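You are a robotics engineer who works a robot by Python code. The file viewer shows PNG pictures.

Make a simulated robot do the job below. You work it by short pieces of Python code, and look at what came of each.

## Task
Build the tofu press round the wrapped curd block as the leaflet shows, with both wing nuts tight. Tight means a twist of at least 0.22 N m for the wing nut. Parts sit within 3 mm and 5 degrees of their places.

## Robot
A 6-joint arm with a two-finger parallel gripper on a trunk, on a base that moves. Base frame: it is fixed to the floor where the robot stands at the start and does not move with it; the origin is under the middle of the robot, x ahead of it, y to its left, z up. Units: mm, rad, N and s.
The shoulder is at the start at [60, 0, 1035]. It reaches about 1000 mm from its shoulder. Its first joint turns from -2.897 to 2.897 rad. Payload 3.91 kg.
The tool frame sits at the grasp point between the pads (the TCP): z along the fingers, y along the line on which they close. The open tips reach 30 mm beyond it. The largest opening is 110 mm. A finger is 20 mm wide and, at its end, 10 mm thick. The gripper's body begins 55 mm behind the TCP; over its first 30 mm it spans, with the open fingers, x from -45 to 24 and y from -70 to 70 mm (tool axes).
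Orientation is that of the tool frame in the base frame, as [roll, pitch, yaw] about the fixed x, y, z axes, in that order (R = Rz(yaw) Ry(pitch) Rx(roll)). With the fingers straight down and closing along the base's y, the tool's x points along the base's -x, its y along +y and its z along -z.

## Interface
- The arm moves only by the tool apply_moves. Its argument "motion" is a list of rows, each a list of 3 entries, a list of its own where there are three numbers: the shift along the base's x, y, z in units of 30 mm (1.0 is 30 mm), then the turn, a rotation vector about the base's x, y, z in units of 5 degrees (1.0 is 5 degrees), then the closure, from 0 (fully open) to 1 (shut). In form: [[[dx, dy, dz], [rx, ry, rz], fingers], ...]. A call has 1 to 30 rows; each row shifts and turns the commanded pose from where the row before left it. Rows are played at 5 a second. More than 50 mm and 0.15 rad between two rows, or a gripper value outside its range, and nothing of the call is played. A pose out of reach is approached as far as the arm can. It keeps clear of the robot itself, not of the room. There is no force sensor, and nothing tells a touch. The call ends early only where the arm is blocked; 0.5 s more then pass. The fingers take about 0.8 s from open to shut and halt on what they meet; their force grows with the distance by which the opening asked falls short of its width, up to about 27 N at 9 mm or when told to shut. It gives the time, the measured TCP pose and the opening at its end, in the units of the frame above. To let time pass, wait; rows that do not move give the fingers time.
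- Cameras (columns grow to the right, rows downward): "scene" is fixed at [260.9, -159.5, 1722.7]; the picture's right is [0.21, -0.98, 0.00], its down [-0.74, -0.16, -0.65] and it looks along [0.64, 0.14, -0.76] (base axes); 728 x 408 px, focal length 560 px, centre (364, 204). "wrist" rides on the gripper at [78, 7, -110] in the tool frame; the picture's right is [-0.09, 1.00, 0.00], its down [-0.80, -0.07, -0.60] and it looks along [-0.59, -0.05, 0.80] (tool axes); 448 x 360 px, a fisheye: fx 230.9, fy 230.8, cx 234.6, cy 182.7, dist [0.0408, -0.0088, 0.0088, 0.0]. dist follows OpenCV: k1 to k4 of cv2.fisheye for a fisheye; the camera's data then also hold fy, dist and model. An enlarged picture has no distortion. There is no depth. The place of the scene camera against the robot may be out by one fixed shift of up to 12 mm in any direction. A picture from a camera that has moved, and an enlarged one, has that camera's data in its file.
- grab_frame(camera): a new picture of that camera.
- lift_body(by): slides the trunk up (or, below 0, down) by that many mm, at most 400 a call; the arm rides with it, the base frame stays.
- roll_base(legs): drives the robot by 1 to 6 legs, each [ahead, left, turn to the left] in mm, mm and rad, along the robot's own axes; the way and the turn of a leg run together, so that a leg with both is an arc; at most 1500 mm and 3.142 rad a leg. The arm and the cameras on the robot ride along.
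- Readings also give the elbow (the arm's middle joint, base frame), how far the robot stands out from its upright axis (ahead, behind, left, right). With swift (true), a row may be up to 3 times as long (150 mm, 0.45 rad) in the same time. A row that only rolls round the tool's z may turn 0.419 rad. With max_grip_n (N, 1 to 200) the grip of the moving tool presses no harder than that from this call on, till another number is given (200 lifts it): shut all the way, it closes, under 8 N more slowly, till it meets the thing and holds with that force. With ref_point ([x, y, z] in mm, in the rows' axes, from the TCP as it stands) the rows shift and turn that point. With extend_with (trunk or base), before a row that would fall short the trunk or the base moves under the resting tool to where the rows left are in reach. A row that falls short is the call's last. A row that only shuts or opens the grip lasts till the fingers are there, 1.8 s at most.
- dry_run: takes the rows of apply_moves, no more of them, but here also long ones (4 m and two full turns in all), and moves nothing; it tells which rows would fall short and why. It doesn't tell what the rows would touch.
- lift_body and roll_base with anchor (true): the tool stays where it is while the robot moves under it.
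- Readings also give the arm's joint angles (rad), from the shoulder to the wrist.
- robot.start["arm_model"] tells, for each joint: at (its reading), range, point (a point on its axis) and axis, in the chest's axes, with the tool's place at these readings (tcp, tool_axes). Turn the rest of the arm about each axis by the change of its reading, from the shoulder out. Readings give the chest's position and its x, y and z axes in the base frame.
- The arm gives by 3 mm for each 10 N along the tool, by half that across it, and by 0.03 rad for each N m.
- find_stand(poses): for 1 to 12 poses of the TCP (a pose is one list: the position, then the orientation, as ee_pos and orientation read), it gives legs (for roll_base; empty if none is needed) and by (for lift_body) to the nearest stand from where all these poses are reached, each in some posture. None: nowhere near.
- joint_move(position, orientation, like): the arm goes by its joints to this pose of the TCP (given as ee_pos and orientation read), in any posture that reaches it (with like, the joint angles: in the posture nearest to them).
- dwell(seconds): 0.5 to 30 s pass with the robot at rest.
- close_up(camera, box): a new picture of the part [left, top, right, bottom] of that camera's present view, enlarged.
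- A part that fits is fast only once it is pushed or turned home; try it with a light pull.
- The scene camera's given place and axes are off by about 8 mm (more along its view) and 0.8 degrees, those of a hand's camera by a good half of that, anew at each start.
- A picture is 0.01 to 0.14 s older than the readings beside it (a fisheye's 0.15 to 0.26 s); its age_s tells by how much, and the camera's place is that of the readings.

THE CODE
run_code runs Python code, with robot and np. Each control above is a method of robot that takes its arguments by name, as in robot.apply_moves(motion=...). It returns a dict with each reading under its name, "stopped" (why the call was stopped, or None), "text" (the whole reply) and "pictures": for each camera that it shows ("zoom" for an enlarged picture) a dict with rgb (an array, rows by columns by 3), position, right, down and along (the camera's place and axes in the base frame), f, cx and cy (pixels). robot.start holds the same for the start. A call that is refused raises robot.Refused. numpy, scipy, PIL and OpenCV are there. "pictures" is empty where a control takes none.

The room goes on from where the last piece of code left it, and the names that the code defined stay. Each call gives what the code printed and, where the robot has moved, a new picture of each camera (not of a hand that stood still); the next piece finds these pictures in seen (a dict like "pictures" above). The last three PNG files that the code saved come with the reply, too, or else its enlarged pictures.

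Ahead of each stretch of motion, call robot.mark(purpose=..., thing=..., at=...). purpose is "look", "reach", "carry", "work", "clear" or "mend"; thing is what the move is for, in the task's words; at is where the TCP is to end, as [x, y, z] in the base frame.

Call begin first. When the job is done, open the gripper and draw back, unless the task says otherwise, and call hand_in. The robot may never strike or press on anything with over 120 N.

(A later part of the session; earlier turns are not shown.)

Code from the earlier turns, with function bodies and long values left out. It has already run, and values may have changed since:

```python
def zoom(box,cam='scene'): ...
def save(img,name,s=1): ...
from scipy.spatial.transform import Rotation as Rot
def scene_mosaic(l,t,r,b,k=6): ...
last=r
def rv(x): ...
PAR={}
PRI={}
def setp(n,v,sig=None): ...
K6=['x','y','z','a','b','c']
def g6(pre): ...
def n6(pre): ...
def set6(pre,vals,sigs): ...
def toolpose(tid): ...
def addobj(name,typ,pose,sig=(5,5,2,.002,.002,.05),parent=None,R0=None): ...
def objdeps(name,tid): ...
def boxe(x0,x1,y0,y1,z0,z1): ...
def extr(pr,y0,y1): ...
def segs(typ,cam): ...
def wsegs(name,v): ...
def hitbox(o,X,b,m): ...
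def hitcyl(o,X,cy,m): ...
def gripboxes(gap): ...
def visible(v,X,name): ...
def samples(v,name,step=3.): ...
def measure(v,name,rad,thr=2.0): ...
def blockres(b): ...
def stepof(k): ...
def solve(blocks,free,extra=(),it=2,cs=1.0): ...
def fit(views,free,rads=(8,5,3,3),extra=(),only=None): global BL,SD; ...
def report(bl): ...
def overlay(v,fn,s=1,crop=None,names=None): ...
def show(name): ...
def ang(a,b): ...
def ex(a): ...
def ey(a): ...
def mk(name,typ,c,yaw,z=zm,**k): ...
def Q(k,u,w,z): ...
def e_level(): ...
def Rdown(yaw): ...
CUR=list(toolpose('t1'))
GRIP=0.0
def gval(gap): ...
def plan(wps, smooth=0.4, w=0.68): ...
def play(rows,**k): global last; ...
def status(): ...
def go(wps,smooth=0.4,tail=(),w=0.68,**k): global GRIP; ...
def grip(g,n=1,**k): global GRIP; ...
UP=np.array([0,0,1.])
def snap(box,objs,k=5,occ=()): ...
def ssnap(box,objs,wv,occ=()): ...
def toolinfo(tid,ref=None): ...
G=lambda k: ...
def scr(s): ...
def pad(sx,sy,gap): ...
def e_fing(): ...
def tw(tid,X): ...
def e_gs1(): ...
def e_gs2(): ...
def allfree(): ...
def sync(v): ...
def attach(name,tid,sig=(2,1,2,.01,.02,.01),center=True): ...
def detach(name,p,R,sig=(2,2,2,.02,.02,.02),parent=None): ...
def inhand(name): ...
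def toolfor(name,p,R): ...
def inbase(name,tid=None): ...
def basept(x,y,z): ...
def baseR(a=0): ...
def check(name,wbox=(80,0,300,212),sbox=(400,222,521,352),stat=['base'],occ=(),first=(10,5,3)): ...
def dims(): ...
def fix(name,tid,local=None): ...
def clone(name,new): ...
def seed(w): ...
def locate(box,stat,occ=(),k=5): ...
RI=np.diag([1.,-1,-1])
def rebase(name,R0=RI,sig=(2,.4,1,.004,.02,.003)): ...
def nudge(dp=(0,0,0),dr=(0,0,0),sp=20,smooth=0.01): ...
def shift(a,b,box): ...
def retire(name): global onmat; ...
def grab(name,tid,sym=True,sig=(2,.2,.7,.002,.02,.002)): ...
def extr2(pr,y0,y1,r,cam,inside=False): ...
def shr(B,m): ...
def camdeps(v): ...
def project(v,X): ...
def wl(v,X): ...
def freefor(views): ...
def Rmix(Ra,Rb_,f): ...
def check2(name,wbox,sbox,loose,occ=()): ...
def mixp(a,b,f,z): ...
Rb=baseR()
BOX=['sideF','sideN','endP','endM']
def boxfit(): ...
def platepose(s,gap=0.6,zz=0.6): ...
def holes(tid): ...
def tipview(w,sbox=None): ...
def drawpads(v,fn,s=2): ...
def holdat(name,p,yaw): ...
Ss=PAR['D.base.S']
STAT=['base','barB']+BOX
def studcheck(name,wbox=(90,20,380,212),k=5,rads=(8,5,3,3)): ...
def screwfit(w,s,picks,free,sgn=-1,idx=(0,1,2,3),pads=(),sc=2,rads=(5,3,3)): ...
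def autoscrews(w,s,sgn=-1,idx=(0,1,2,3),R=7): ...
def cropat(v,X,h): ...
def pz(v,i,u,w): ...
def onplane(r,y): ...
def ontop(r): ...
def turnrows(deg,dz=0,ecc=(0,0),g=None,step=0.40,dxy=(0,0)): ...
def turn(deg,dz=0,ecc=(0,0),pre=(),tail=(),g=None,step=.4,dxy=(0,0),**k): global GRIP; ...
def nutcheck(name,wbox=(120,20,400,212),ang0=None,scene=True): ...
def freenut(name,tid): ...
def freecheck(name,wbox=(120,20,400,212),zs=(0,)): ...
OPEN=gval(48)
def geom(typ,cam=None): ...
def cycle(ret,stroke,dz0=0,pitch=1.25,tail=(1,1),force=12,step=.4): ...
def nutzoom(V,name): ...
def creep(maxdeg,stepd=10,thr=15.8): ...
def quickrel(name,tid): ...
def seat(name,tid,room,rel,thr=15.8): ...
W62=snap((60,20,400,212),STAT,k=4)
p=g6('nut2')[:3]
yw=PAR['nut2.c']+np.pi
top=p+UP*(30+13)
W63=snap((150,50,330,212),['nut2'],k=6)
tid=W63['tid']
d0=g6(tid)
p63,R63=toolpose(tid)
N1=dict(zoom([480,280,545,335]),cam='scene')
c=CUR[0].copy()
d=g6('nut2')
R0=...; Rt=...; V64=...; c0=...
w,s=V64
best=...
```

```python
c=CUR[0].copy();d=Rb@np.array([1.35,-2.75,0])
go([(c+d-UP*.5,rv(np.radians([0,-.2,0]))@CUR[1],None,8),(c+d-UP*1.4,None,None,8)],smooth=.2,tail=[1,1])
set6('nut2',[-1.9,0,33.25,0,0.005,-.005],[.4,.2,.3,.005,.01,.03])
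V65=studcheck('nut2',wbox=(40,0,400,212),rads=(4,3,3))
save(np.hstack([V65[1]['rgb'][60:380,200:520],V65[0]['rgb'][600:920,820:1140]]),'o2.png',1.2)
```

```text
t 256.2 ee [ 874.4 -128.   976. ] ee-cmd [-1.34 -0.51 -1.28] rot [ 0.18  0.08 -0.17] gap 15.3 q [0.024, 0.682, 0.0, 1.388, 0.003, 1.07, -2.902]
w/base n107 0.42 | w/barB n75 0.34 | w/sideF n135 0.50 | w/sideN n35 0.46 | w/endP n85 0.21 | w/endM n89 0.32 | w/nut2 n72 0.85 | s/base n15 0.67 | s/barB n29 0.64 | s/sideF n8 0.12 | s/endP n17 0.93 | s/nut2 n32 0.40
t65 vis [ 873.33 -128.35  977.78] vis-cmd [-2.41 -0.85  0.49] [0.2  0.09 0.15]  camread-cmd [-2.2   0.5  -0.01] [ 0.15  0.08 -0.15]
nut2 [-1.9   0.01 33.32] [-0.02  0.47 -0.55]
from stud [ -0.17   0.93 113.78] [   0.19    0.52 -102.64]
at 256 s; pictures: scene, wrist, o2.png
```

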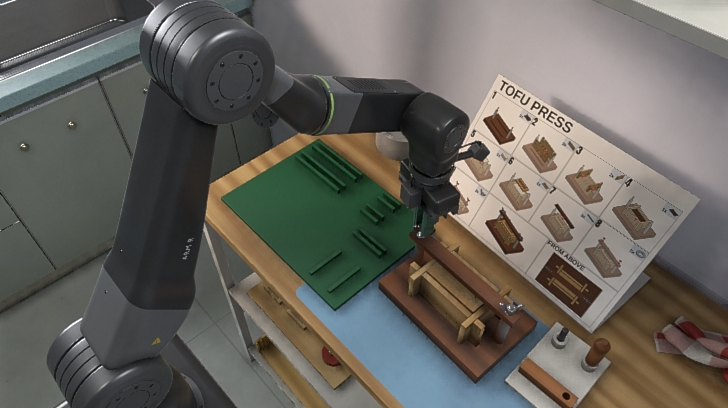

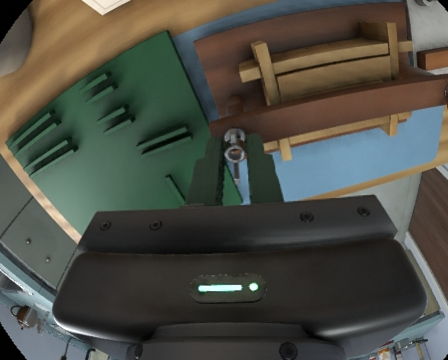

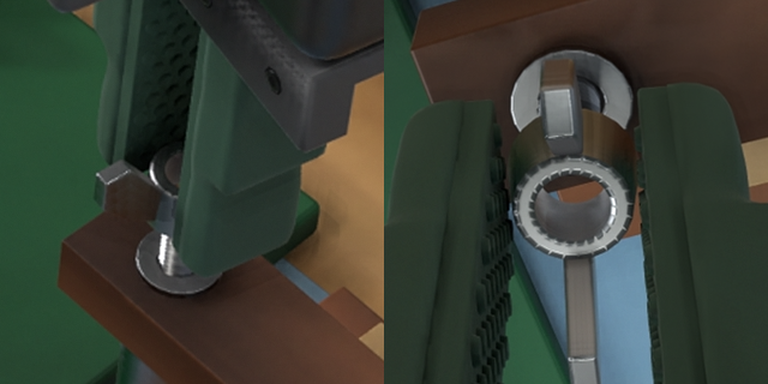

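```python
c=CUR[0].copy();d=Rb@np.array([.1,-.65,0])
go([(c+d-UP*.8,None,None,5),(c+d-UP*4.6,None,None,10)],smooth=.2,tail=[1,1])
V66=studcheck('nut2',wbox=(40,0,400,212),rads=(4,3,3))
zz=inbase('nut2',V66[0]['tid'])[0][2]
if zz<110.2:
    robot.mark(purpose='work',thing='wing nut',at=(CUR[0]-UP*12).tolist())
    go([(CUR[0]-UP*(zz-102.2),None,None,15)],smooth=.2,tail=[1,1])
    V67=studcheck('nut2',wbox=(40,0,400,212),rads=(4,3,3));V=V67
else: V=V66
save(np.hstack([V[1]['rgb'][60:380,200:520],V[0]['rgb'][600:920,820:1140]]),'o2.png',1.2)
```

```text
t 257.6 ee [ 874.8 -128.1  972.1] ee-cmd [-1.52 -0.3  -0.58] rot [ 0.18  0.08 -0.17] gap 15.3 q [0.023, 0.691, 0.0, 1.391, 0.003, 1.058, -2.901]
w/base n108 0.59 | w/barB n68 0.43 | w/sideF n137 0.52 | w/sideN n34 0.17 | w/endP n88 0.24 | w/endM n71 0.43 | w/nut2 n70 0.63 | s/base n16 0.70 | s/barB n31 0.62 | s/sideF n9 0.15 | s/endP n19 0.94 | s/nut2 n32 1.31
t66 vis [ 874.38 -128.38  972.67] vis-cmd [-1.95 -0.58 -0.01] [0.21 0.09 0.16]  camread-cmd [-3.1   0.87 -2.33] [ 0.15 -0.06  0.02]
nut2 [-1.89  0.03 33.39] [-0.06  0.38 -0.53]
from stud [  0.41   0.07 108.6 ] [   0.15    0.44 -102.61]
t 258.9 ee [ 874.7 -126.   967. ] ee-cmd [-1.62  1.8   0.72] rot [ 0.06  0.22 -0.17] gap 14.8 q [0.021, 0.7, 0.0, 1.393, 0.0, 1.051, -2.897]
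w/base n109 0.45 | w/barB n62 0.30 | w/sideF n138 0.52 | w/sideN n34 0.36 | w/endP n91 0.18 | w/endM n74 0.33 | w/nut2 n63 1.07 | s/base n19 0.80 | s/barB n27 0.53 | s/sideF n12 0.14 | s/endP n22 0.34 | s/nut2 n31 0.39
t67 vis [ 874.14 -128.54  968.01] vis-cmd [-2.18 -0.74  1.73] [0.09 0.24 0.17]  camread-cmd [-1.33  0.26  1.76] [ 0.03  0.09 -0.02]
nut2 [-1.8   0.02 33.36] [-0.05  0.33 -0.59]
from stud [  0.03   0.1  103.97] [  -0.02    0.4  -102.67]
at 259 s; pictures: scene, wrist, o2.png
```

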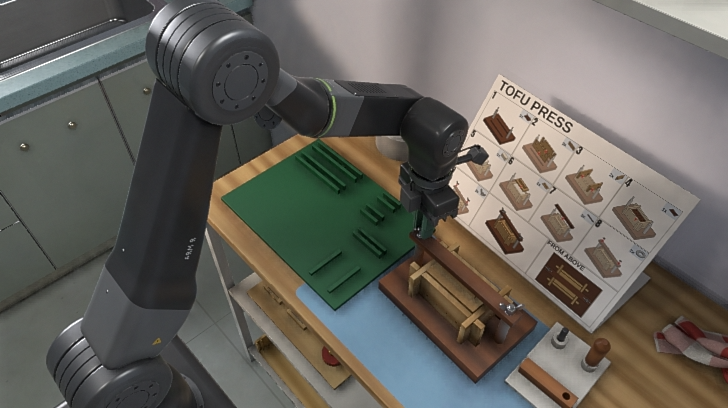

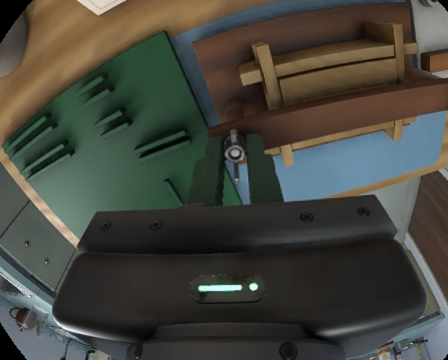

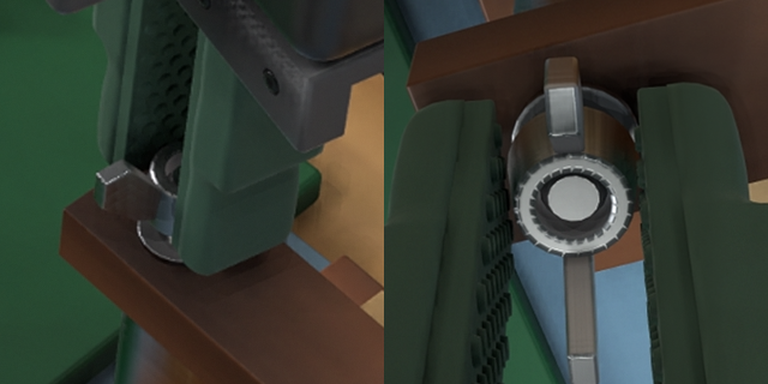

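```python
turn(-332,-1.0,(-1.85,0),tail=[1,1],max_grip_n=12)
PAR['nut2.z']=33.2
V68=nutcheck('nut2',wbox=(40,0,400,212),ang0=np.radians([0,12,25]))
nutzoom(V68,'nut2');
```

```text
t 262.6 ee [ 876.9 -127.1  966.1] ee-cmd [ 0.07 -0.04  0.82] rot [-0.43  0.18  0.02] gap 14.3 q [0.017, 0.702, 0.0, 1.398, -0.005, 1.037, 2.902]
w/base n114 0.56 | w/nut2 n46 0.78 | s/base n19 0.90 | s/nut2 n36 1.21
t68 vis [ 876.02 -128.15  965.99] vis-cmd [-0.81 -1.09  0.71] [-0.31  0.11  0.99]  camread-cmd [-0.84 -0.79  0.57] [-0.41 -0.04  0.11]
nut2 [-0.11 -0.06 32.71] [-0.48  0.07 25.21]
from stud [  1.03  -2.98 102.6 ] [ -0.72   0.01 -48.05]
at 263 s; pictures: scene, wrist, o2.png, o1.png
```

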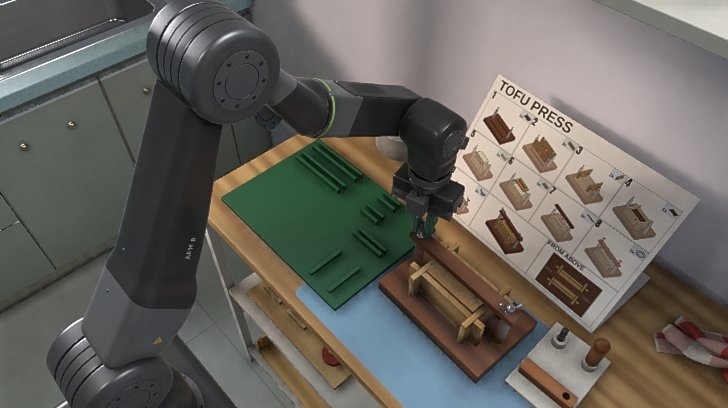

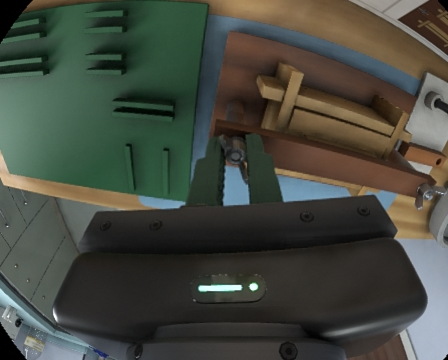

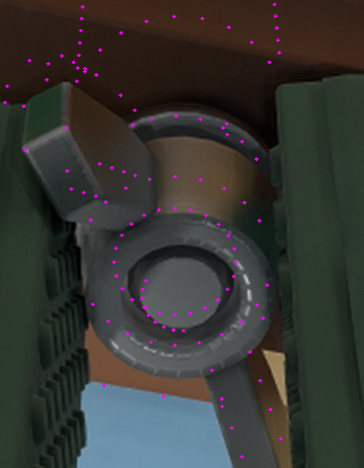

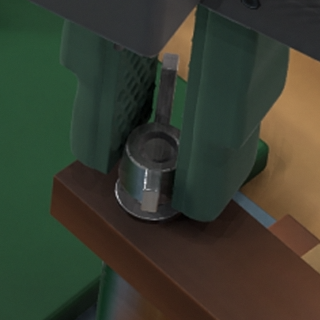

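```python
def onstud(V,name,sgn,z0,angs):
    w,s=V;tid=w['tid'];w['objs']=STAT;w['occ']=[];s['objs']=STAT;best=None
    pt,Rt=toolpose(tid);loc=Rt.T@(basept(sgn*Ss,0,z0)-pt)
    for v in V: v['objs']=STAT+[name]
    for a in np.radians(angs):
        for dz in(-.7,.7):
            set6(name,[loc[0],loc[1],loc[2]+dz,0,0,a],[.3,.3,1,.005,.005,.2]);fit(V,n6(name),rads=(6,4,3),only=[name]);sc=sum(np.sum(np.exp(-.5*blockres(b)**2)) for b in BL)
            if best is None or sc>best[0]: best=(sc,g6(name))
    for k,vv in zip(n6(name),best[1]): PAR[k]=vv
    fit(V,n6(tid)+n6(name),rads=(4,3));report([b for b in BL if b['name'] in(name,'base')]);toolinfo(tid);show(name)
    p,r=inbase(name,tid);print('from stud',p-[sgn*Ss,0,0],r)
onstud(V68,'nut2',1,102.7,[15,25])
z=nutzoom(V68,'nut2')
print('cmd axis - stud',CUR[0][:2]-basept(Ss,0,0)[:2])
```

```text
w/base n114 0.56 | w/nut2 n70 0.29 | s/base n18 0.89 | s/nut2 n44 0.42
t68 vis [ 876.   -128.1   966.05] vis-cmd [-0.83 -1.03  0.77] [-0.32  0.09  1.  ]  camread-cmd [-0.84 -0.79  0.57] [-0.41 -0.04  0.11]
nut2 [-3.09  0.05 32.63] [ 0.16  0.14 22.73]
from stud [  0.08  -0.12 102.73] [ -0.09   0.05 -50.51]
cmd axis - stud [3.89 0.13]
at 263 s; pictures: o2.png, o1.png
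```

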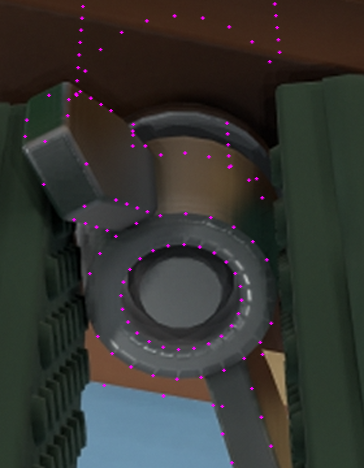

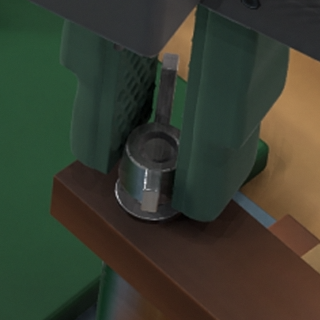

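```python
def nextret(rel):
    return 332 if rel+28<=36 else min(332,180+rel+22)
rel=23.;total=0;dxy=basept(Ss,0,0)[:2]+[1.5,.85]-CUR[0][:2];dz0=1.2;tid=V68[0]['tid'];PAR['nut2.z']=33.2
while total<1150:
    R_=nextret(rel);rel0=(rel-R_+90)%180-90;S_=min(R_,1290-total)
    turn(R_,dz0,pre=[OPEN],g=OPEN,dxy=dxy,max_grip_n=200);dxy=(0,0);dz0=0.1
    turn(-S_,-1.25*S_/360,pre=[1.0],g=1.0,tail=[1],max_grip_n=12)
    rel,sc,z=quickrel('nut2',tid);total+=S_-(rel-rel0);room=R_-S_
    print('ret',round(R_),'stroke',round(S_),'rel0',round(rel0),'rel',round(rel,1),'score',round(sc),'total',round(total),'in hand',g6('nut2')[:3])
    if last['finger_gap']>15.6 or last['stopped'] or sc<30 or room>1: break
w=snap((40,0,400,212),STAT,k=5);w['occ']=['nut2'];seed(w);fit([w],n6(w['tid']),rads=(18,10,5,3));V69=(w,tipview(w))
onstud(V69,'nut2',1,102.7-total/360*1.25,[rel]);z=nutzoom(V69,'nut2')
```

```text
t 266.1 ee [ 872.7 -125.9  965.7] ee-cmd [-1.74  0.44 -0.78] rot [0.52 0.28 0.31] gap 48.6 q [0.019, 0.698, 0.0, 1.403, 0.0, 1.044, -1.035]
t 270.9 ee [ 873.7 -126.6  964.6] ee-cmd [-0.74 -0.26 -1.1 ] rot [-0.09  0.3   0.02] gap 14.4 q [0.021, 0.7, 0.0, 1.403, -0.002, 1.038, 2.897]
ret 225 stroke 225 rel0 -22 rel -20.4 score 60 total 223 in hand [-0.23  0.06 32.21]
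t 275.1 ee [ 874.9 -124.9  963.4] ee-cmd [ 0.46  1.44 -2.4 ] rot [0.11 0.42 0.11] gap 47.4 q [0.017, 0.7, 0.0, 1.403, -0.003, 1.04, -2.896]
t 281.1 ee [ 873.6 -125.4  961.7] ee-cmd [-0.84  0.94 -2.95] rot [-0.22  0.59  0.02] gap 14.8 q [0.019, 0.703, 0.0, 1.403, -0.005, 1.038, 2.899]
ret 332 stroke 332 rel0 8 rel 24.0 score 62 total 539 in hand [ 0.05  0.05 31.64]
t 284.3 ee [ 873.9 -125.   961.5] ee-cmd [-0.54  1.34 -3.25] rot [0.3  0.06 0.14] gap 47.8 q [0.021, 0.702, 0.0, 1.405, 0.002, 1.037, -1.052]
t 289.0 ee [ 873.8 -127.3  962.7] ee-cmd [-0.64 -0.96 -1.26] rot [ 0.14  0.7  -0.1 ] gap 14.4 q [0.019, 0.707, 0.0, 1.4, -0.003, 1.044, 2.902]
ret 226 stroke 226 rel0 -22 rel -20.4 score 59 total 763 in hand [ 0.26  0.05 31.57]
t 293.3 ee [ 874.7 -126.4  961.7] ee-cmd [ 0.26 -0.06 -2.36] rot [0.23 0.2  0.17] gap 47.7 q [0.021, 0.705, 0.0, 1.401, 0.003, 1.035, -2.902]
t 298.9 ee [ 873.4 -126.4  962.3] ee-cmd [-1.04 -0.06 -0.61] rot [0.13 0.34 0.07] gap 14.8 q [0.021, 0.707, 0.0, 1.401, 0.0, 1.038, 2.896]
ret 332 stroke 332 rel0 8 rel 24.2 score 62 total 1079 in hand [-0.12  0.02 31.31]
t 302.2 ee [ 873.4 -126.   960. ] ee-cmd [-1.04  0.34 -3.01] rot [0.15 0.12 0.11] gap 47.6 q [0.019, 0.705, 0.0, 1.407, -0.002, 1.03, -1.052]
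t 307.0 ee [ 874.1 -126.5  959.9] ee-cmd [-0.34 -0.16 -2.38] rot [-0.44  0.35  0.09] gap 14.7 q [0.019, 0.705, 0.0, 1.41, -0.007, 1.025, 2.639]
ret 226 stroke 211 rel0 -22 rel -20.7 score 57 total 1289 in hand [-0.04  0.   30.6 ]
w/base n182 0.72 | w/nut2 n66 0.44 | s/base n51 0.86 | s/nut2 n52 1.02
t69 vis [ 873.21 -127.22  959.94] vis-cmd [-1.23 -0.88 -2.34] [-0.05  0.12  0.44]  camread-cmd [-1.2   0.42 -3.25] [-0.35  0.06  0.05]
nut2 [-0.16  0.   30.86] [ -0.05  -0.06 -20.8 ]
from stud [ 0.11 -0.03 98.4 ] [  0.03  -0.07 -79.6 ]
at 307 s; pictures: scene, wrist, o2.png, o1.png
```

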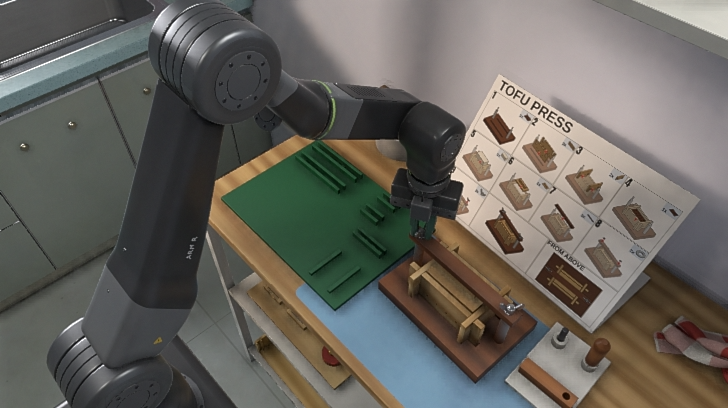

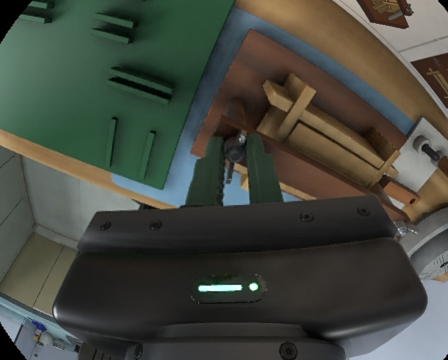

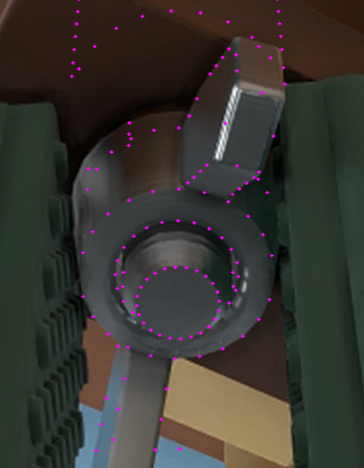

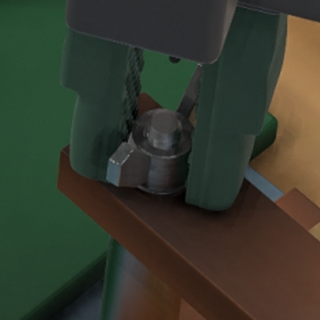

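```python
turn(317,2.6,pre=[OPEN],g=OPEN,max_grip_n=200)
turn(-180,-1.25*180/360,pre=[1.0],g=1.0,tail=[1],max_grip_n=12)
PAR['nut2.z']=33
rel,sc,z=quickrel('nut2',V69[0]['tid']);print(rel,sc,g6('nut2')[:3])
room=150
while room>=10 and last['finger_gap']<15.8 and not last['stopped']:
    st=20 if rel<27.5 else 10
    turn(-st,-1.25*st/360,g=1.0,tail=[1],step=.35);room-=st
    rel,sc,z=quickrel('nut2',V69[0]['tid']);print('step',st,'room',room,'rel',round(rel,1),'score',round(sc),'gap',last['finger_gap'])
overlay(z,'o2.png',1)
```

```text
t 311.2 ee [ 873.7 -125.9  962.7] ee-cmd [-0.74  0.44 -2.18] rot [0.28 0.4  0.06] gap 47.7 q [0.021, 0.703, 0.0, 1.405, 0.0, 1.037, -2.899]
t 315.5 ee [ 873.1 -126.3  962.6] ee-cmd [-1.34  0.04 -1.65] rot [-0.23 -0.28 -0.15] gap 14.4 q [0.019, 0.702, 0.0, 1.41, -0.003, 1.025, 0.25]
23.862967108834244 42.056711152031205 [ 0.31  0.17 33.02]
t 316.3 ee [ 872.9 -126.2  962.6] ee-cmd [-1.54  0.14 -1.58] rot [-0.31 -0.19  0.14] gap 14.4 q [0.019, 0.7, 0.0, 1.41, -0.005, 1.025, 0.597]
step 20 room 130 rel 25.3 score 45 gap 14.4
t 317.1 ee [ 872.9 -126.1  962.6] ee-cmd [-1.54  0.24 -1.51] rot [-0.19 -0.01  0.09] gap 14.9 q [0.019, 0.703, 0.0, 1.405, -0.002, 1.033, 0.939]
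step 20 room 110 rel 28.4 score 58 gap 14.9
t 317.9 ee [ 872.9 -126.1  962.6] ee-cmd [-1.54  0.24 -1.48] rot [-0.12  0.07  0.63] gap 14.6 q [0.019, 0.705, 0.0, 1.403, -0.003, 1.035, 1.107]
step 10 room 100 rel 30.0 score 55 gap 14.6
t 318.6 ee [ 872.9 -126.1  962.6] ee-cmd [-1.54  0.24 -1.44] rot [-0.02  0.19  1.01] gap 15.1 q [0.019, 0.705, 0.0, 1.403, -0.002, 1.037, 1.278]
step 10 room 90 rel 31.1 score 54 gap 15.1
t 319.3 ee [ 872.9 -126.1  962.5] ee-cmd [-1.54  0.24 -1.51] rot [-0.12  0.06  1.1 ] gap 15.5 q [0.021, 0.705, 0.0, 1.403, -0.002, 1.035, 1.447]
step 10 room 80 rel 32.7 score 57 gap 15.5
t 320.4 ee [ 872.9 -125.8  962.5] ee-cmd [-1.54  0.54 -1.47] rot [-0.14  0.04  0.67] gap 17.3 q [0.019, 0.703, 0.0, 1.407, -0.002, 1.033, 1.628]
step 10 room 70 rel 35.9 score 58 gap 17.3
at 320 s; pictures: scene, wrist, o2.png
```

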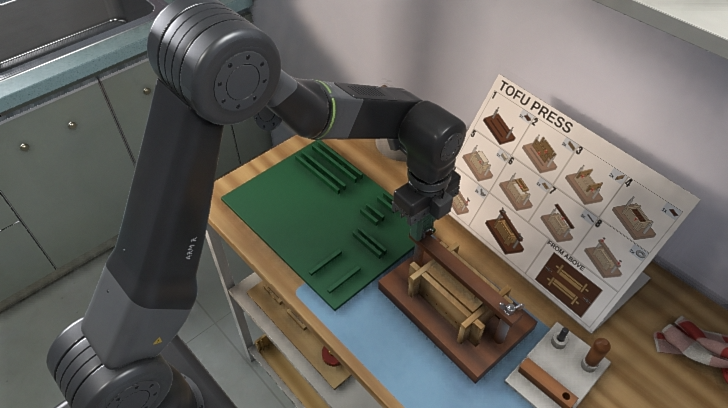

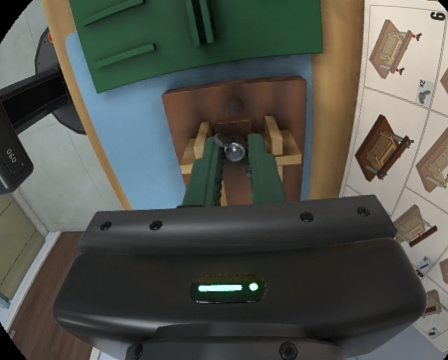

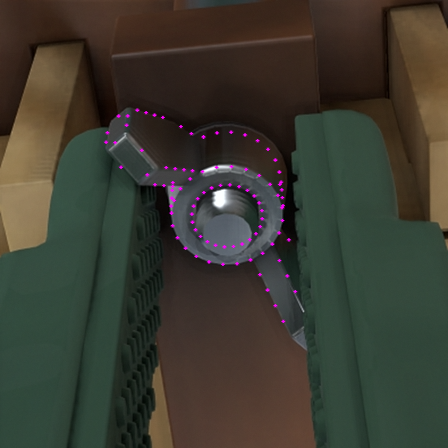

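```python
w=snap((100,40,380,212),STAT,k=5);w['occ']=['nut2'];seed(w);fit([w],n6(w['tid']),rads=(18,10,5,3));V70=(w,tipview(w))
onstud(V70,'nut2',1,97.5,[35]);freenut('nut2',w['tid'])
c0=CUR[0].copy();end=basept(230,60,230)
robot.mark(purpose='clear',thing='wing nut',at=end.tolist())
grip(gval(46),max_grip_n=200)
go([(c0+UP*45,None,None,130),(end,None,0.0,200)],smooth=.5,tail=[0.0])
SF=scene_mosaic(372,205,545,388)
FIN=['base']+BOX+['lidB','barB','nut1B','nut2B']
for n,xx in(('wP',Ss),('wM',-Ss)): addobj(n,'washer',[xx,0,95.75,0,0,0],sig=(.6,.6,.3,.003,.003,.001),parent='base')
for n,xx in(('nut2B',Ss),('nut1B',-Ss)): set6(n,[xx,0,97.5,0,0,PAR[n+'.c']],[.15,.15,1.5,.005,.005,.1])
SF['objs']=FIN+['wP','wM']
b0=g6('base');setp('base.z',b0[2],.01)
for n in BOX+['lidB','barB']:
    for k in K6: PRI[n+'.'+k]=(PAR[n+'.'+k],{'x':1,'y':1,'z':1,'a':.01,'b':.01,'c':.01}[k])
fit([SF],['base.x','base.y','base.c'],rads=(5,3),only=['base']);print('base moved',g6('base')[:2]-b0[:2],np.degrees(PAR['base.c']-b0[5]))
fit([SF],sum([n6(n) for n in SF['objs'][1:]],[]),rads=(5,3,3));report(BL)
for n in SF['objs'][1:]: show(n)
save(SF['rgb'],'o1.png',1.1)
```

```text
w/base n185 0.45 | w/nut2 n66 0.45 | s/base n28 0.84 | s/nut2 n31 0.83
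t70 vis [ 873.1  -126.82  962.13] vis-cmd [-1.34 -0.48 -1.84] [-0.08 -0.26  0.96]  camread-cmd [-2.    0.1  -1.58] [-0.04  0.12  0.7 ]
nut2 [-0.41  0.15 33.69] [ 0.2   0.21 35.61]
from stud [ 0.12 -0.07 97.75] [-0.03  0.1  34.32]
t 321.2 ee [ 873.8 -124.1  962. ] ee-cmd [-0.64  2.24 -1.97] rot [-0.06  0.05  0.38] gap 46.1 q [0.019, 0.703, 0.0, 1.405, -0.002, 1.035, 1.637]
t 323.4 ee [ 900.    11.7 1058.2] ee-cmd [-0.96  0.17 -2.53] rot [-0.4   0.08  0.09] gap 109.8 q [-0.253, 0.464, 0.0, 1.482, -0.003, 1.194, 1.913]
base moved [-0.06  0.57] -0.06969626116055053
s/base n357 0.32 | s/sideF n54 0.06 | s/sideN n174 0.14 | s/endP n109 0.14 | s/endM n120 0.11 | s/lidB n88 0.34 | s/barB n129 0.18 | s/nut1B n83 0.53 | s/nut2B n76 0.44 | s/wP n16 0.14 | s/wM n13 0.55
sideF [  0.7  -36.37  -5.88] [-0.02 -0.2   0.1 ]
sideN [ 0.51 35.61 -5.64] [-0.04 -0.15  0.02]
endP [62.11 -0.88 -0.01] [ 0.01 -0.01 90.05]
endM [-60.88  -0.8   -0.27] [-0.01 -0.06 90.07]
lidB [ 0.84 -0.07 53.58] [ 0.02 -0.02  0.1 ]
barB [-0.11  0.4  82.02] [-0.62 -0.11 -0.14]
nut1B [-101.75    0.01   97.38] [ 0.07  0.07 46.86]
nut2B [101.76   0.02  97.56] [ 0.03  0.09 34.5 ]
wP [101.54   0.22  95.7 ] [-0.   -0.01 -0.  ]
wM [-101.99    0.12   95.72] [-0.01  0.    0.  ]
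at 323 s; pictures: scene, wrist, o1.png
```

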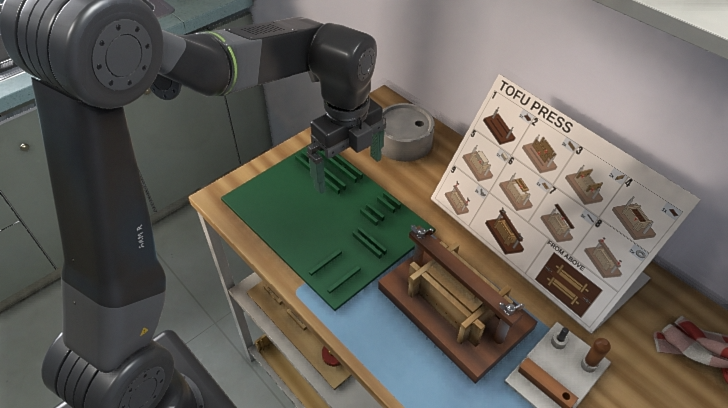

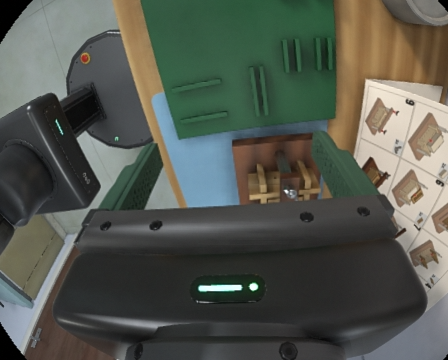

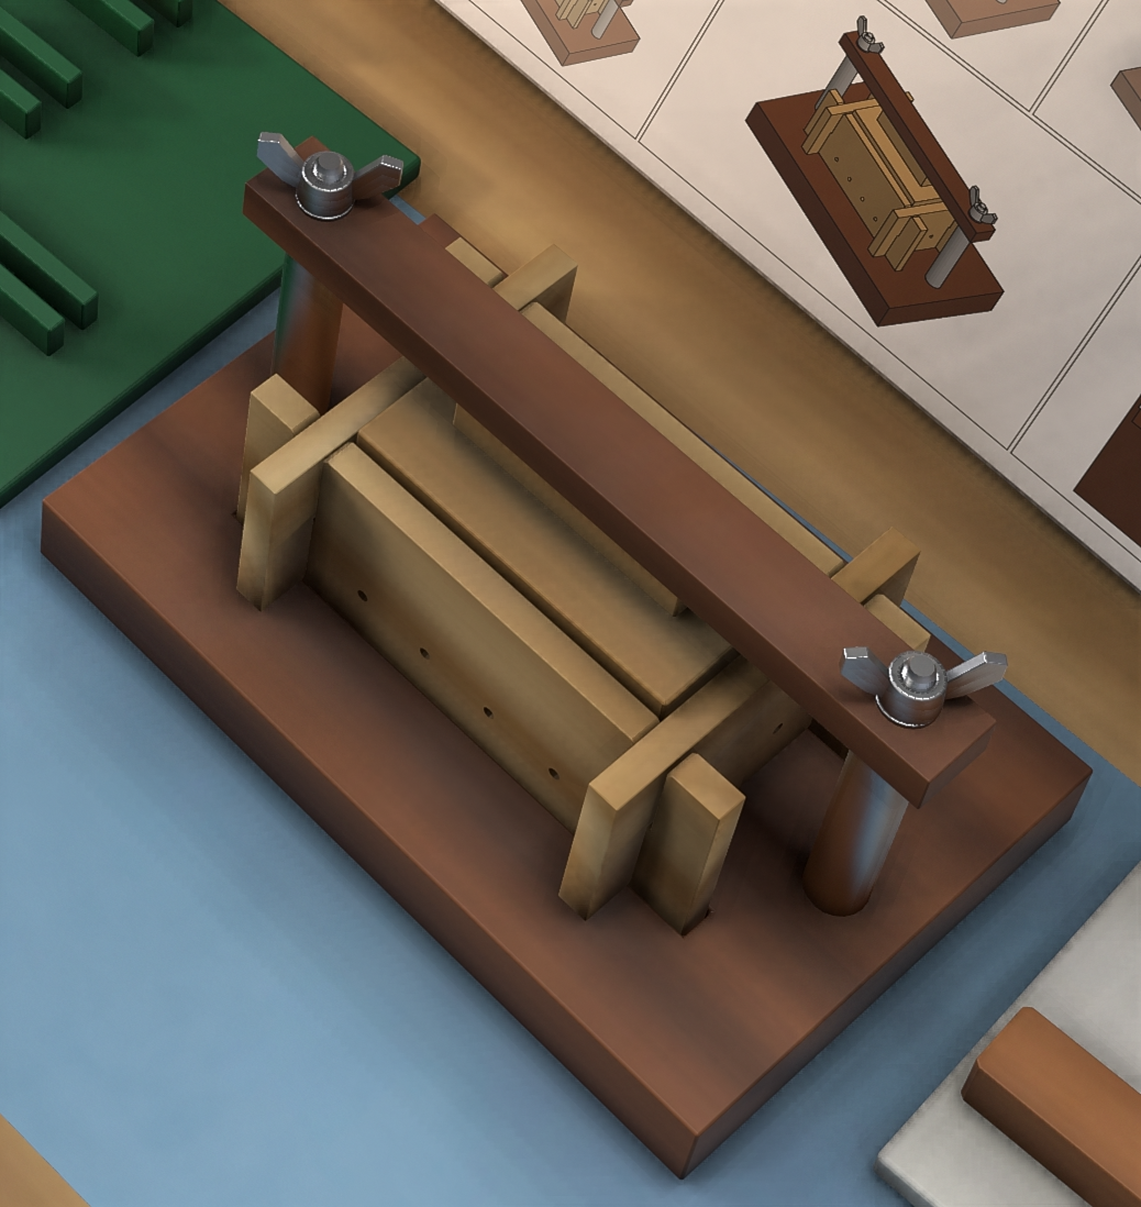

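Request:
hand_in()

```text
Handed in.
```

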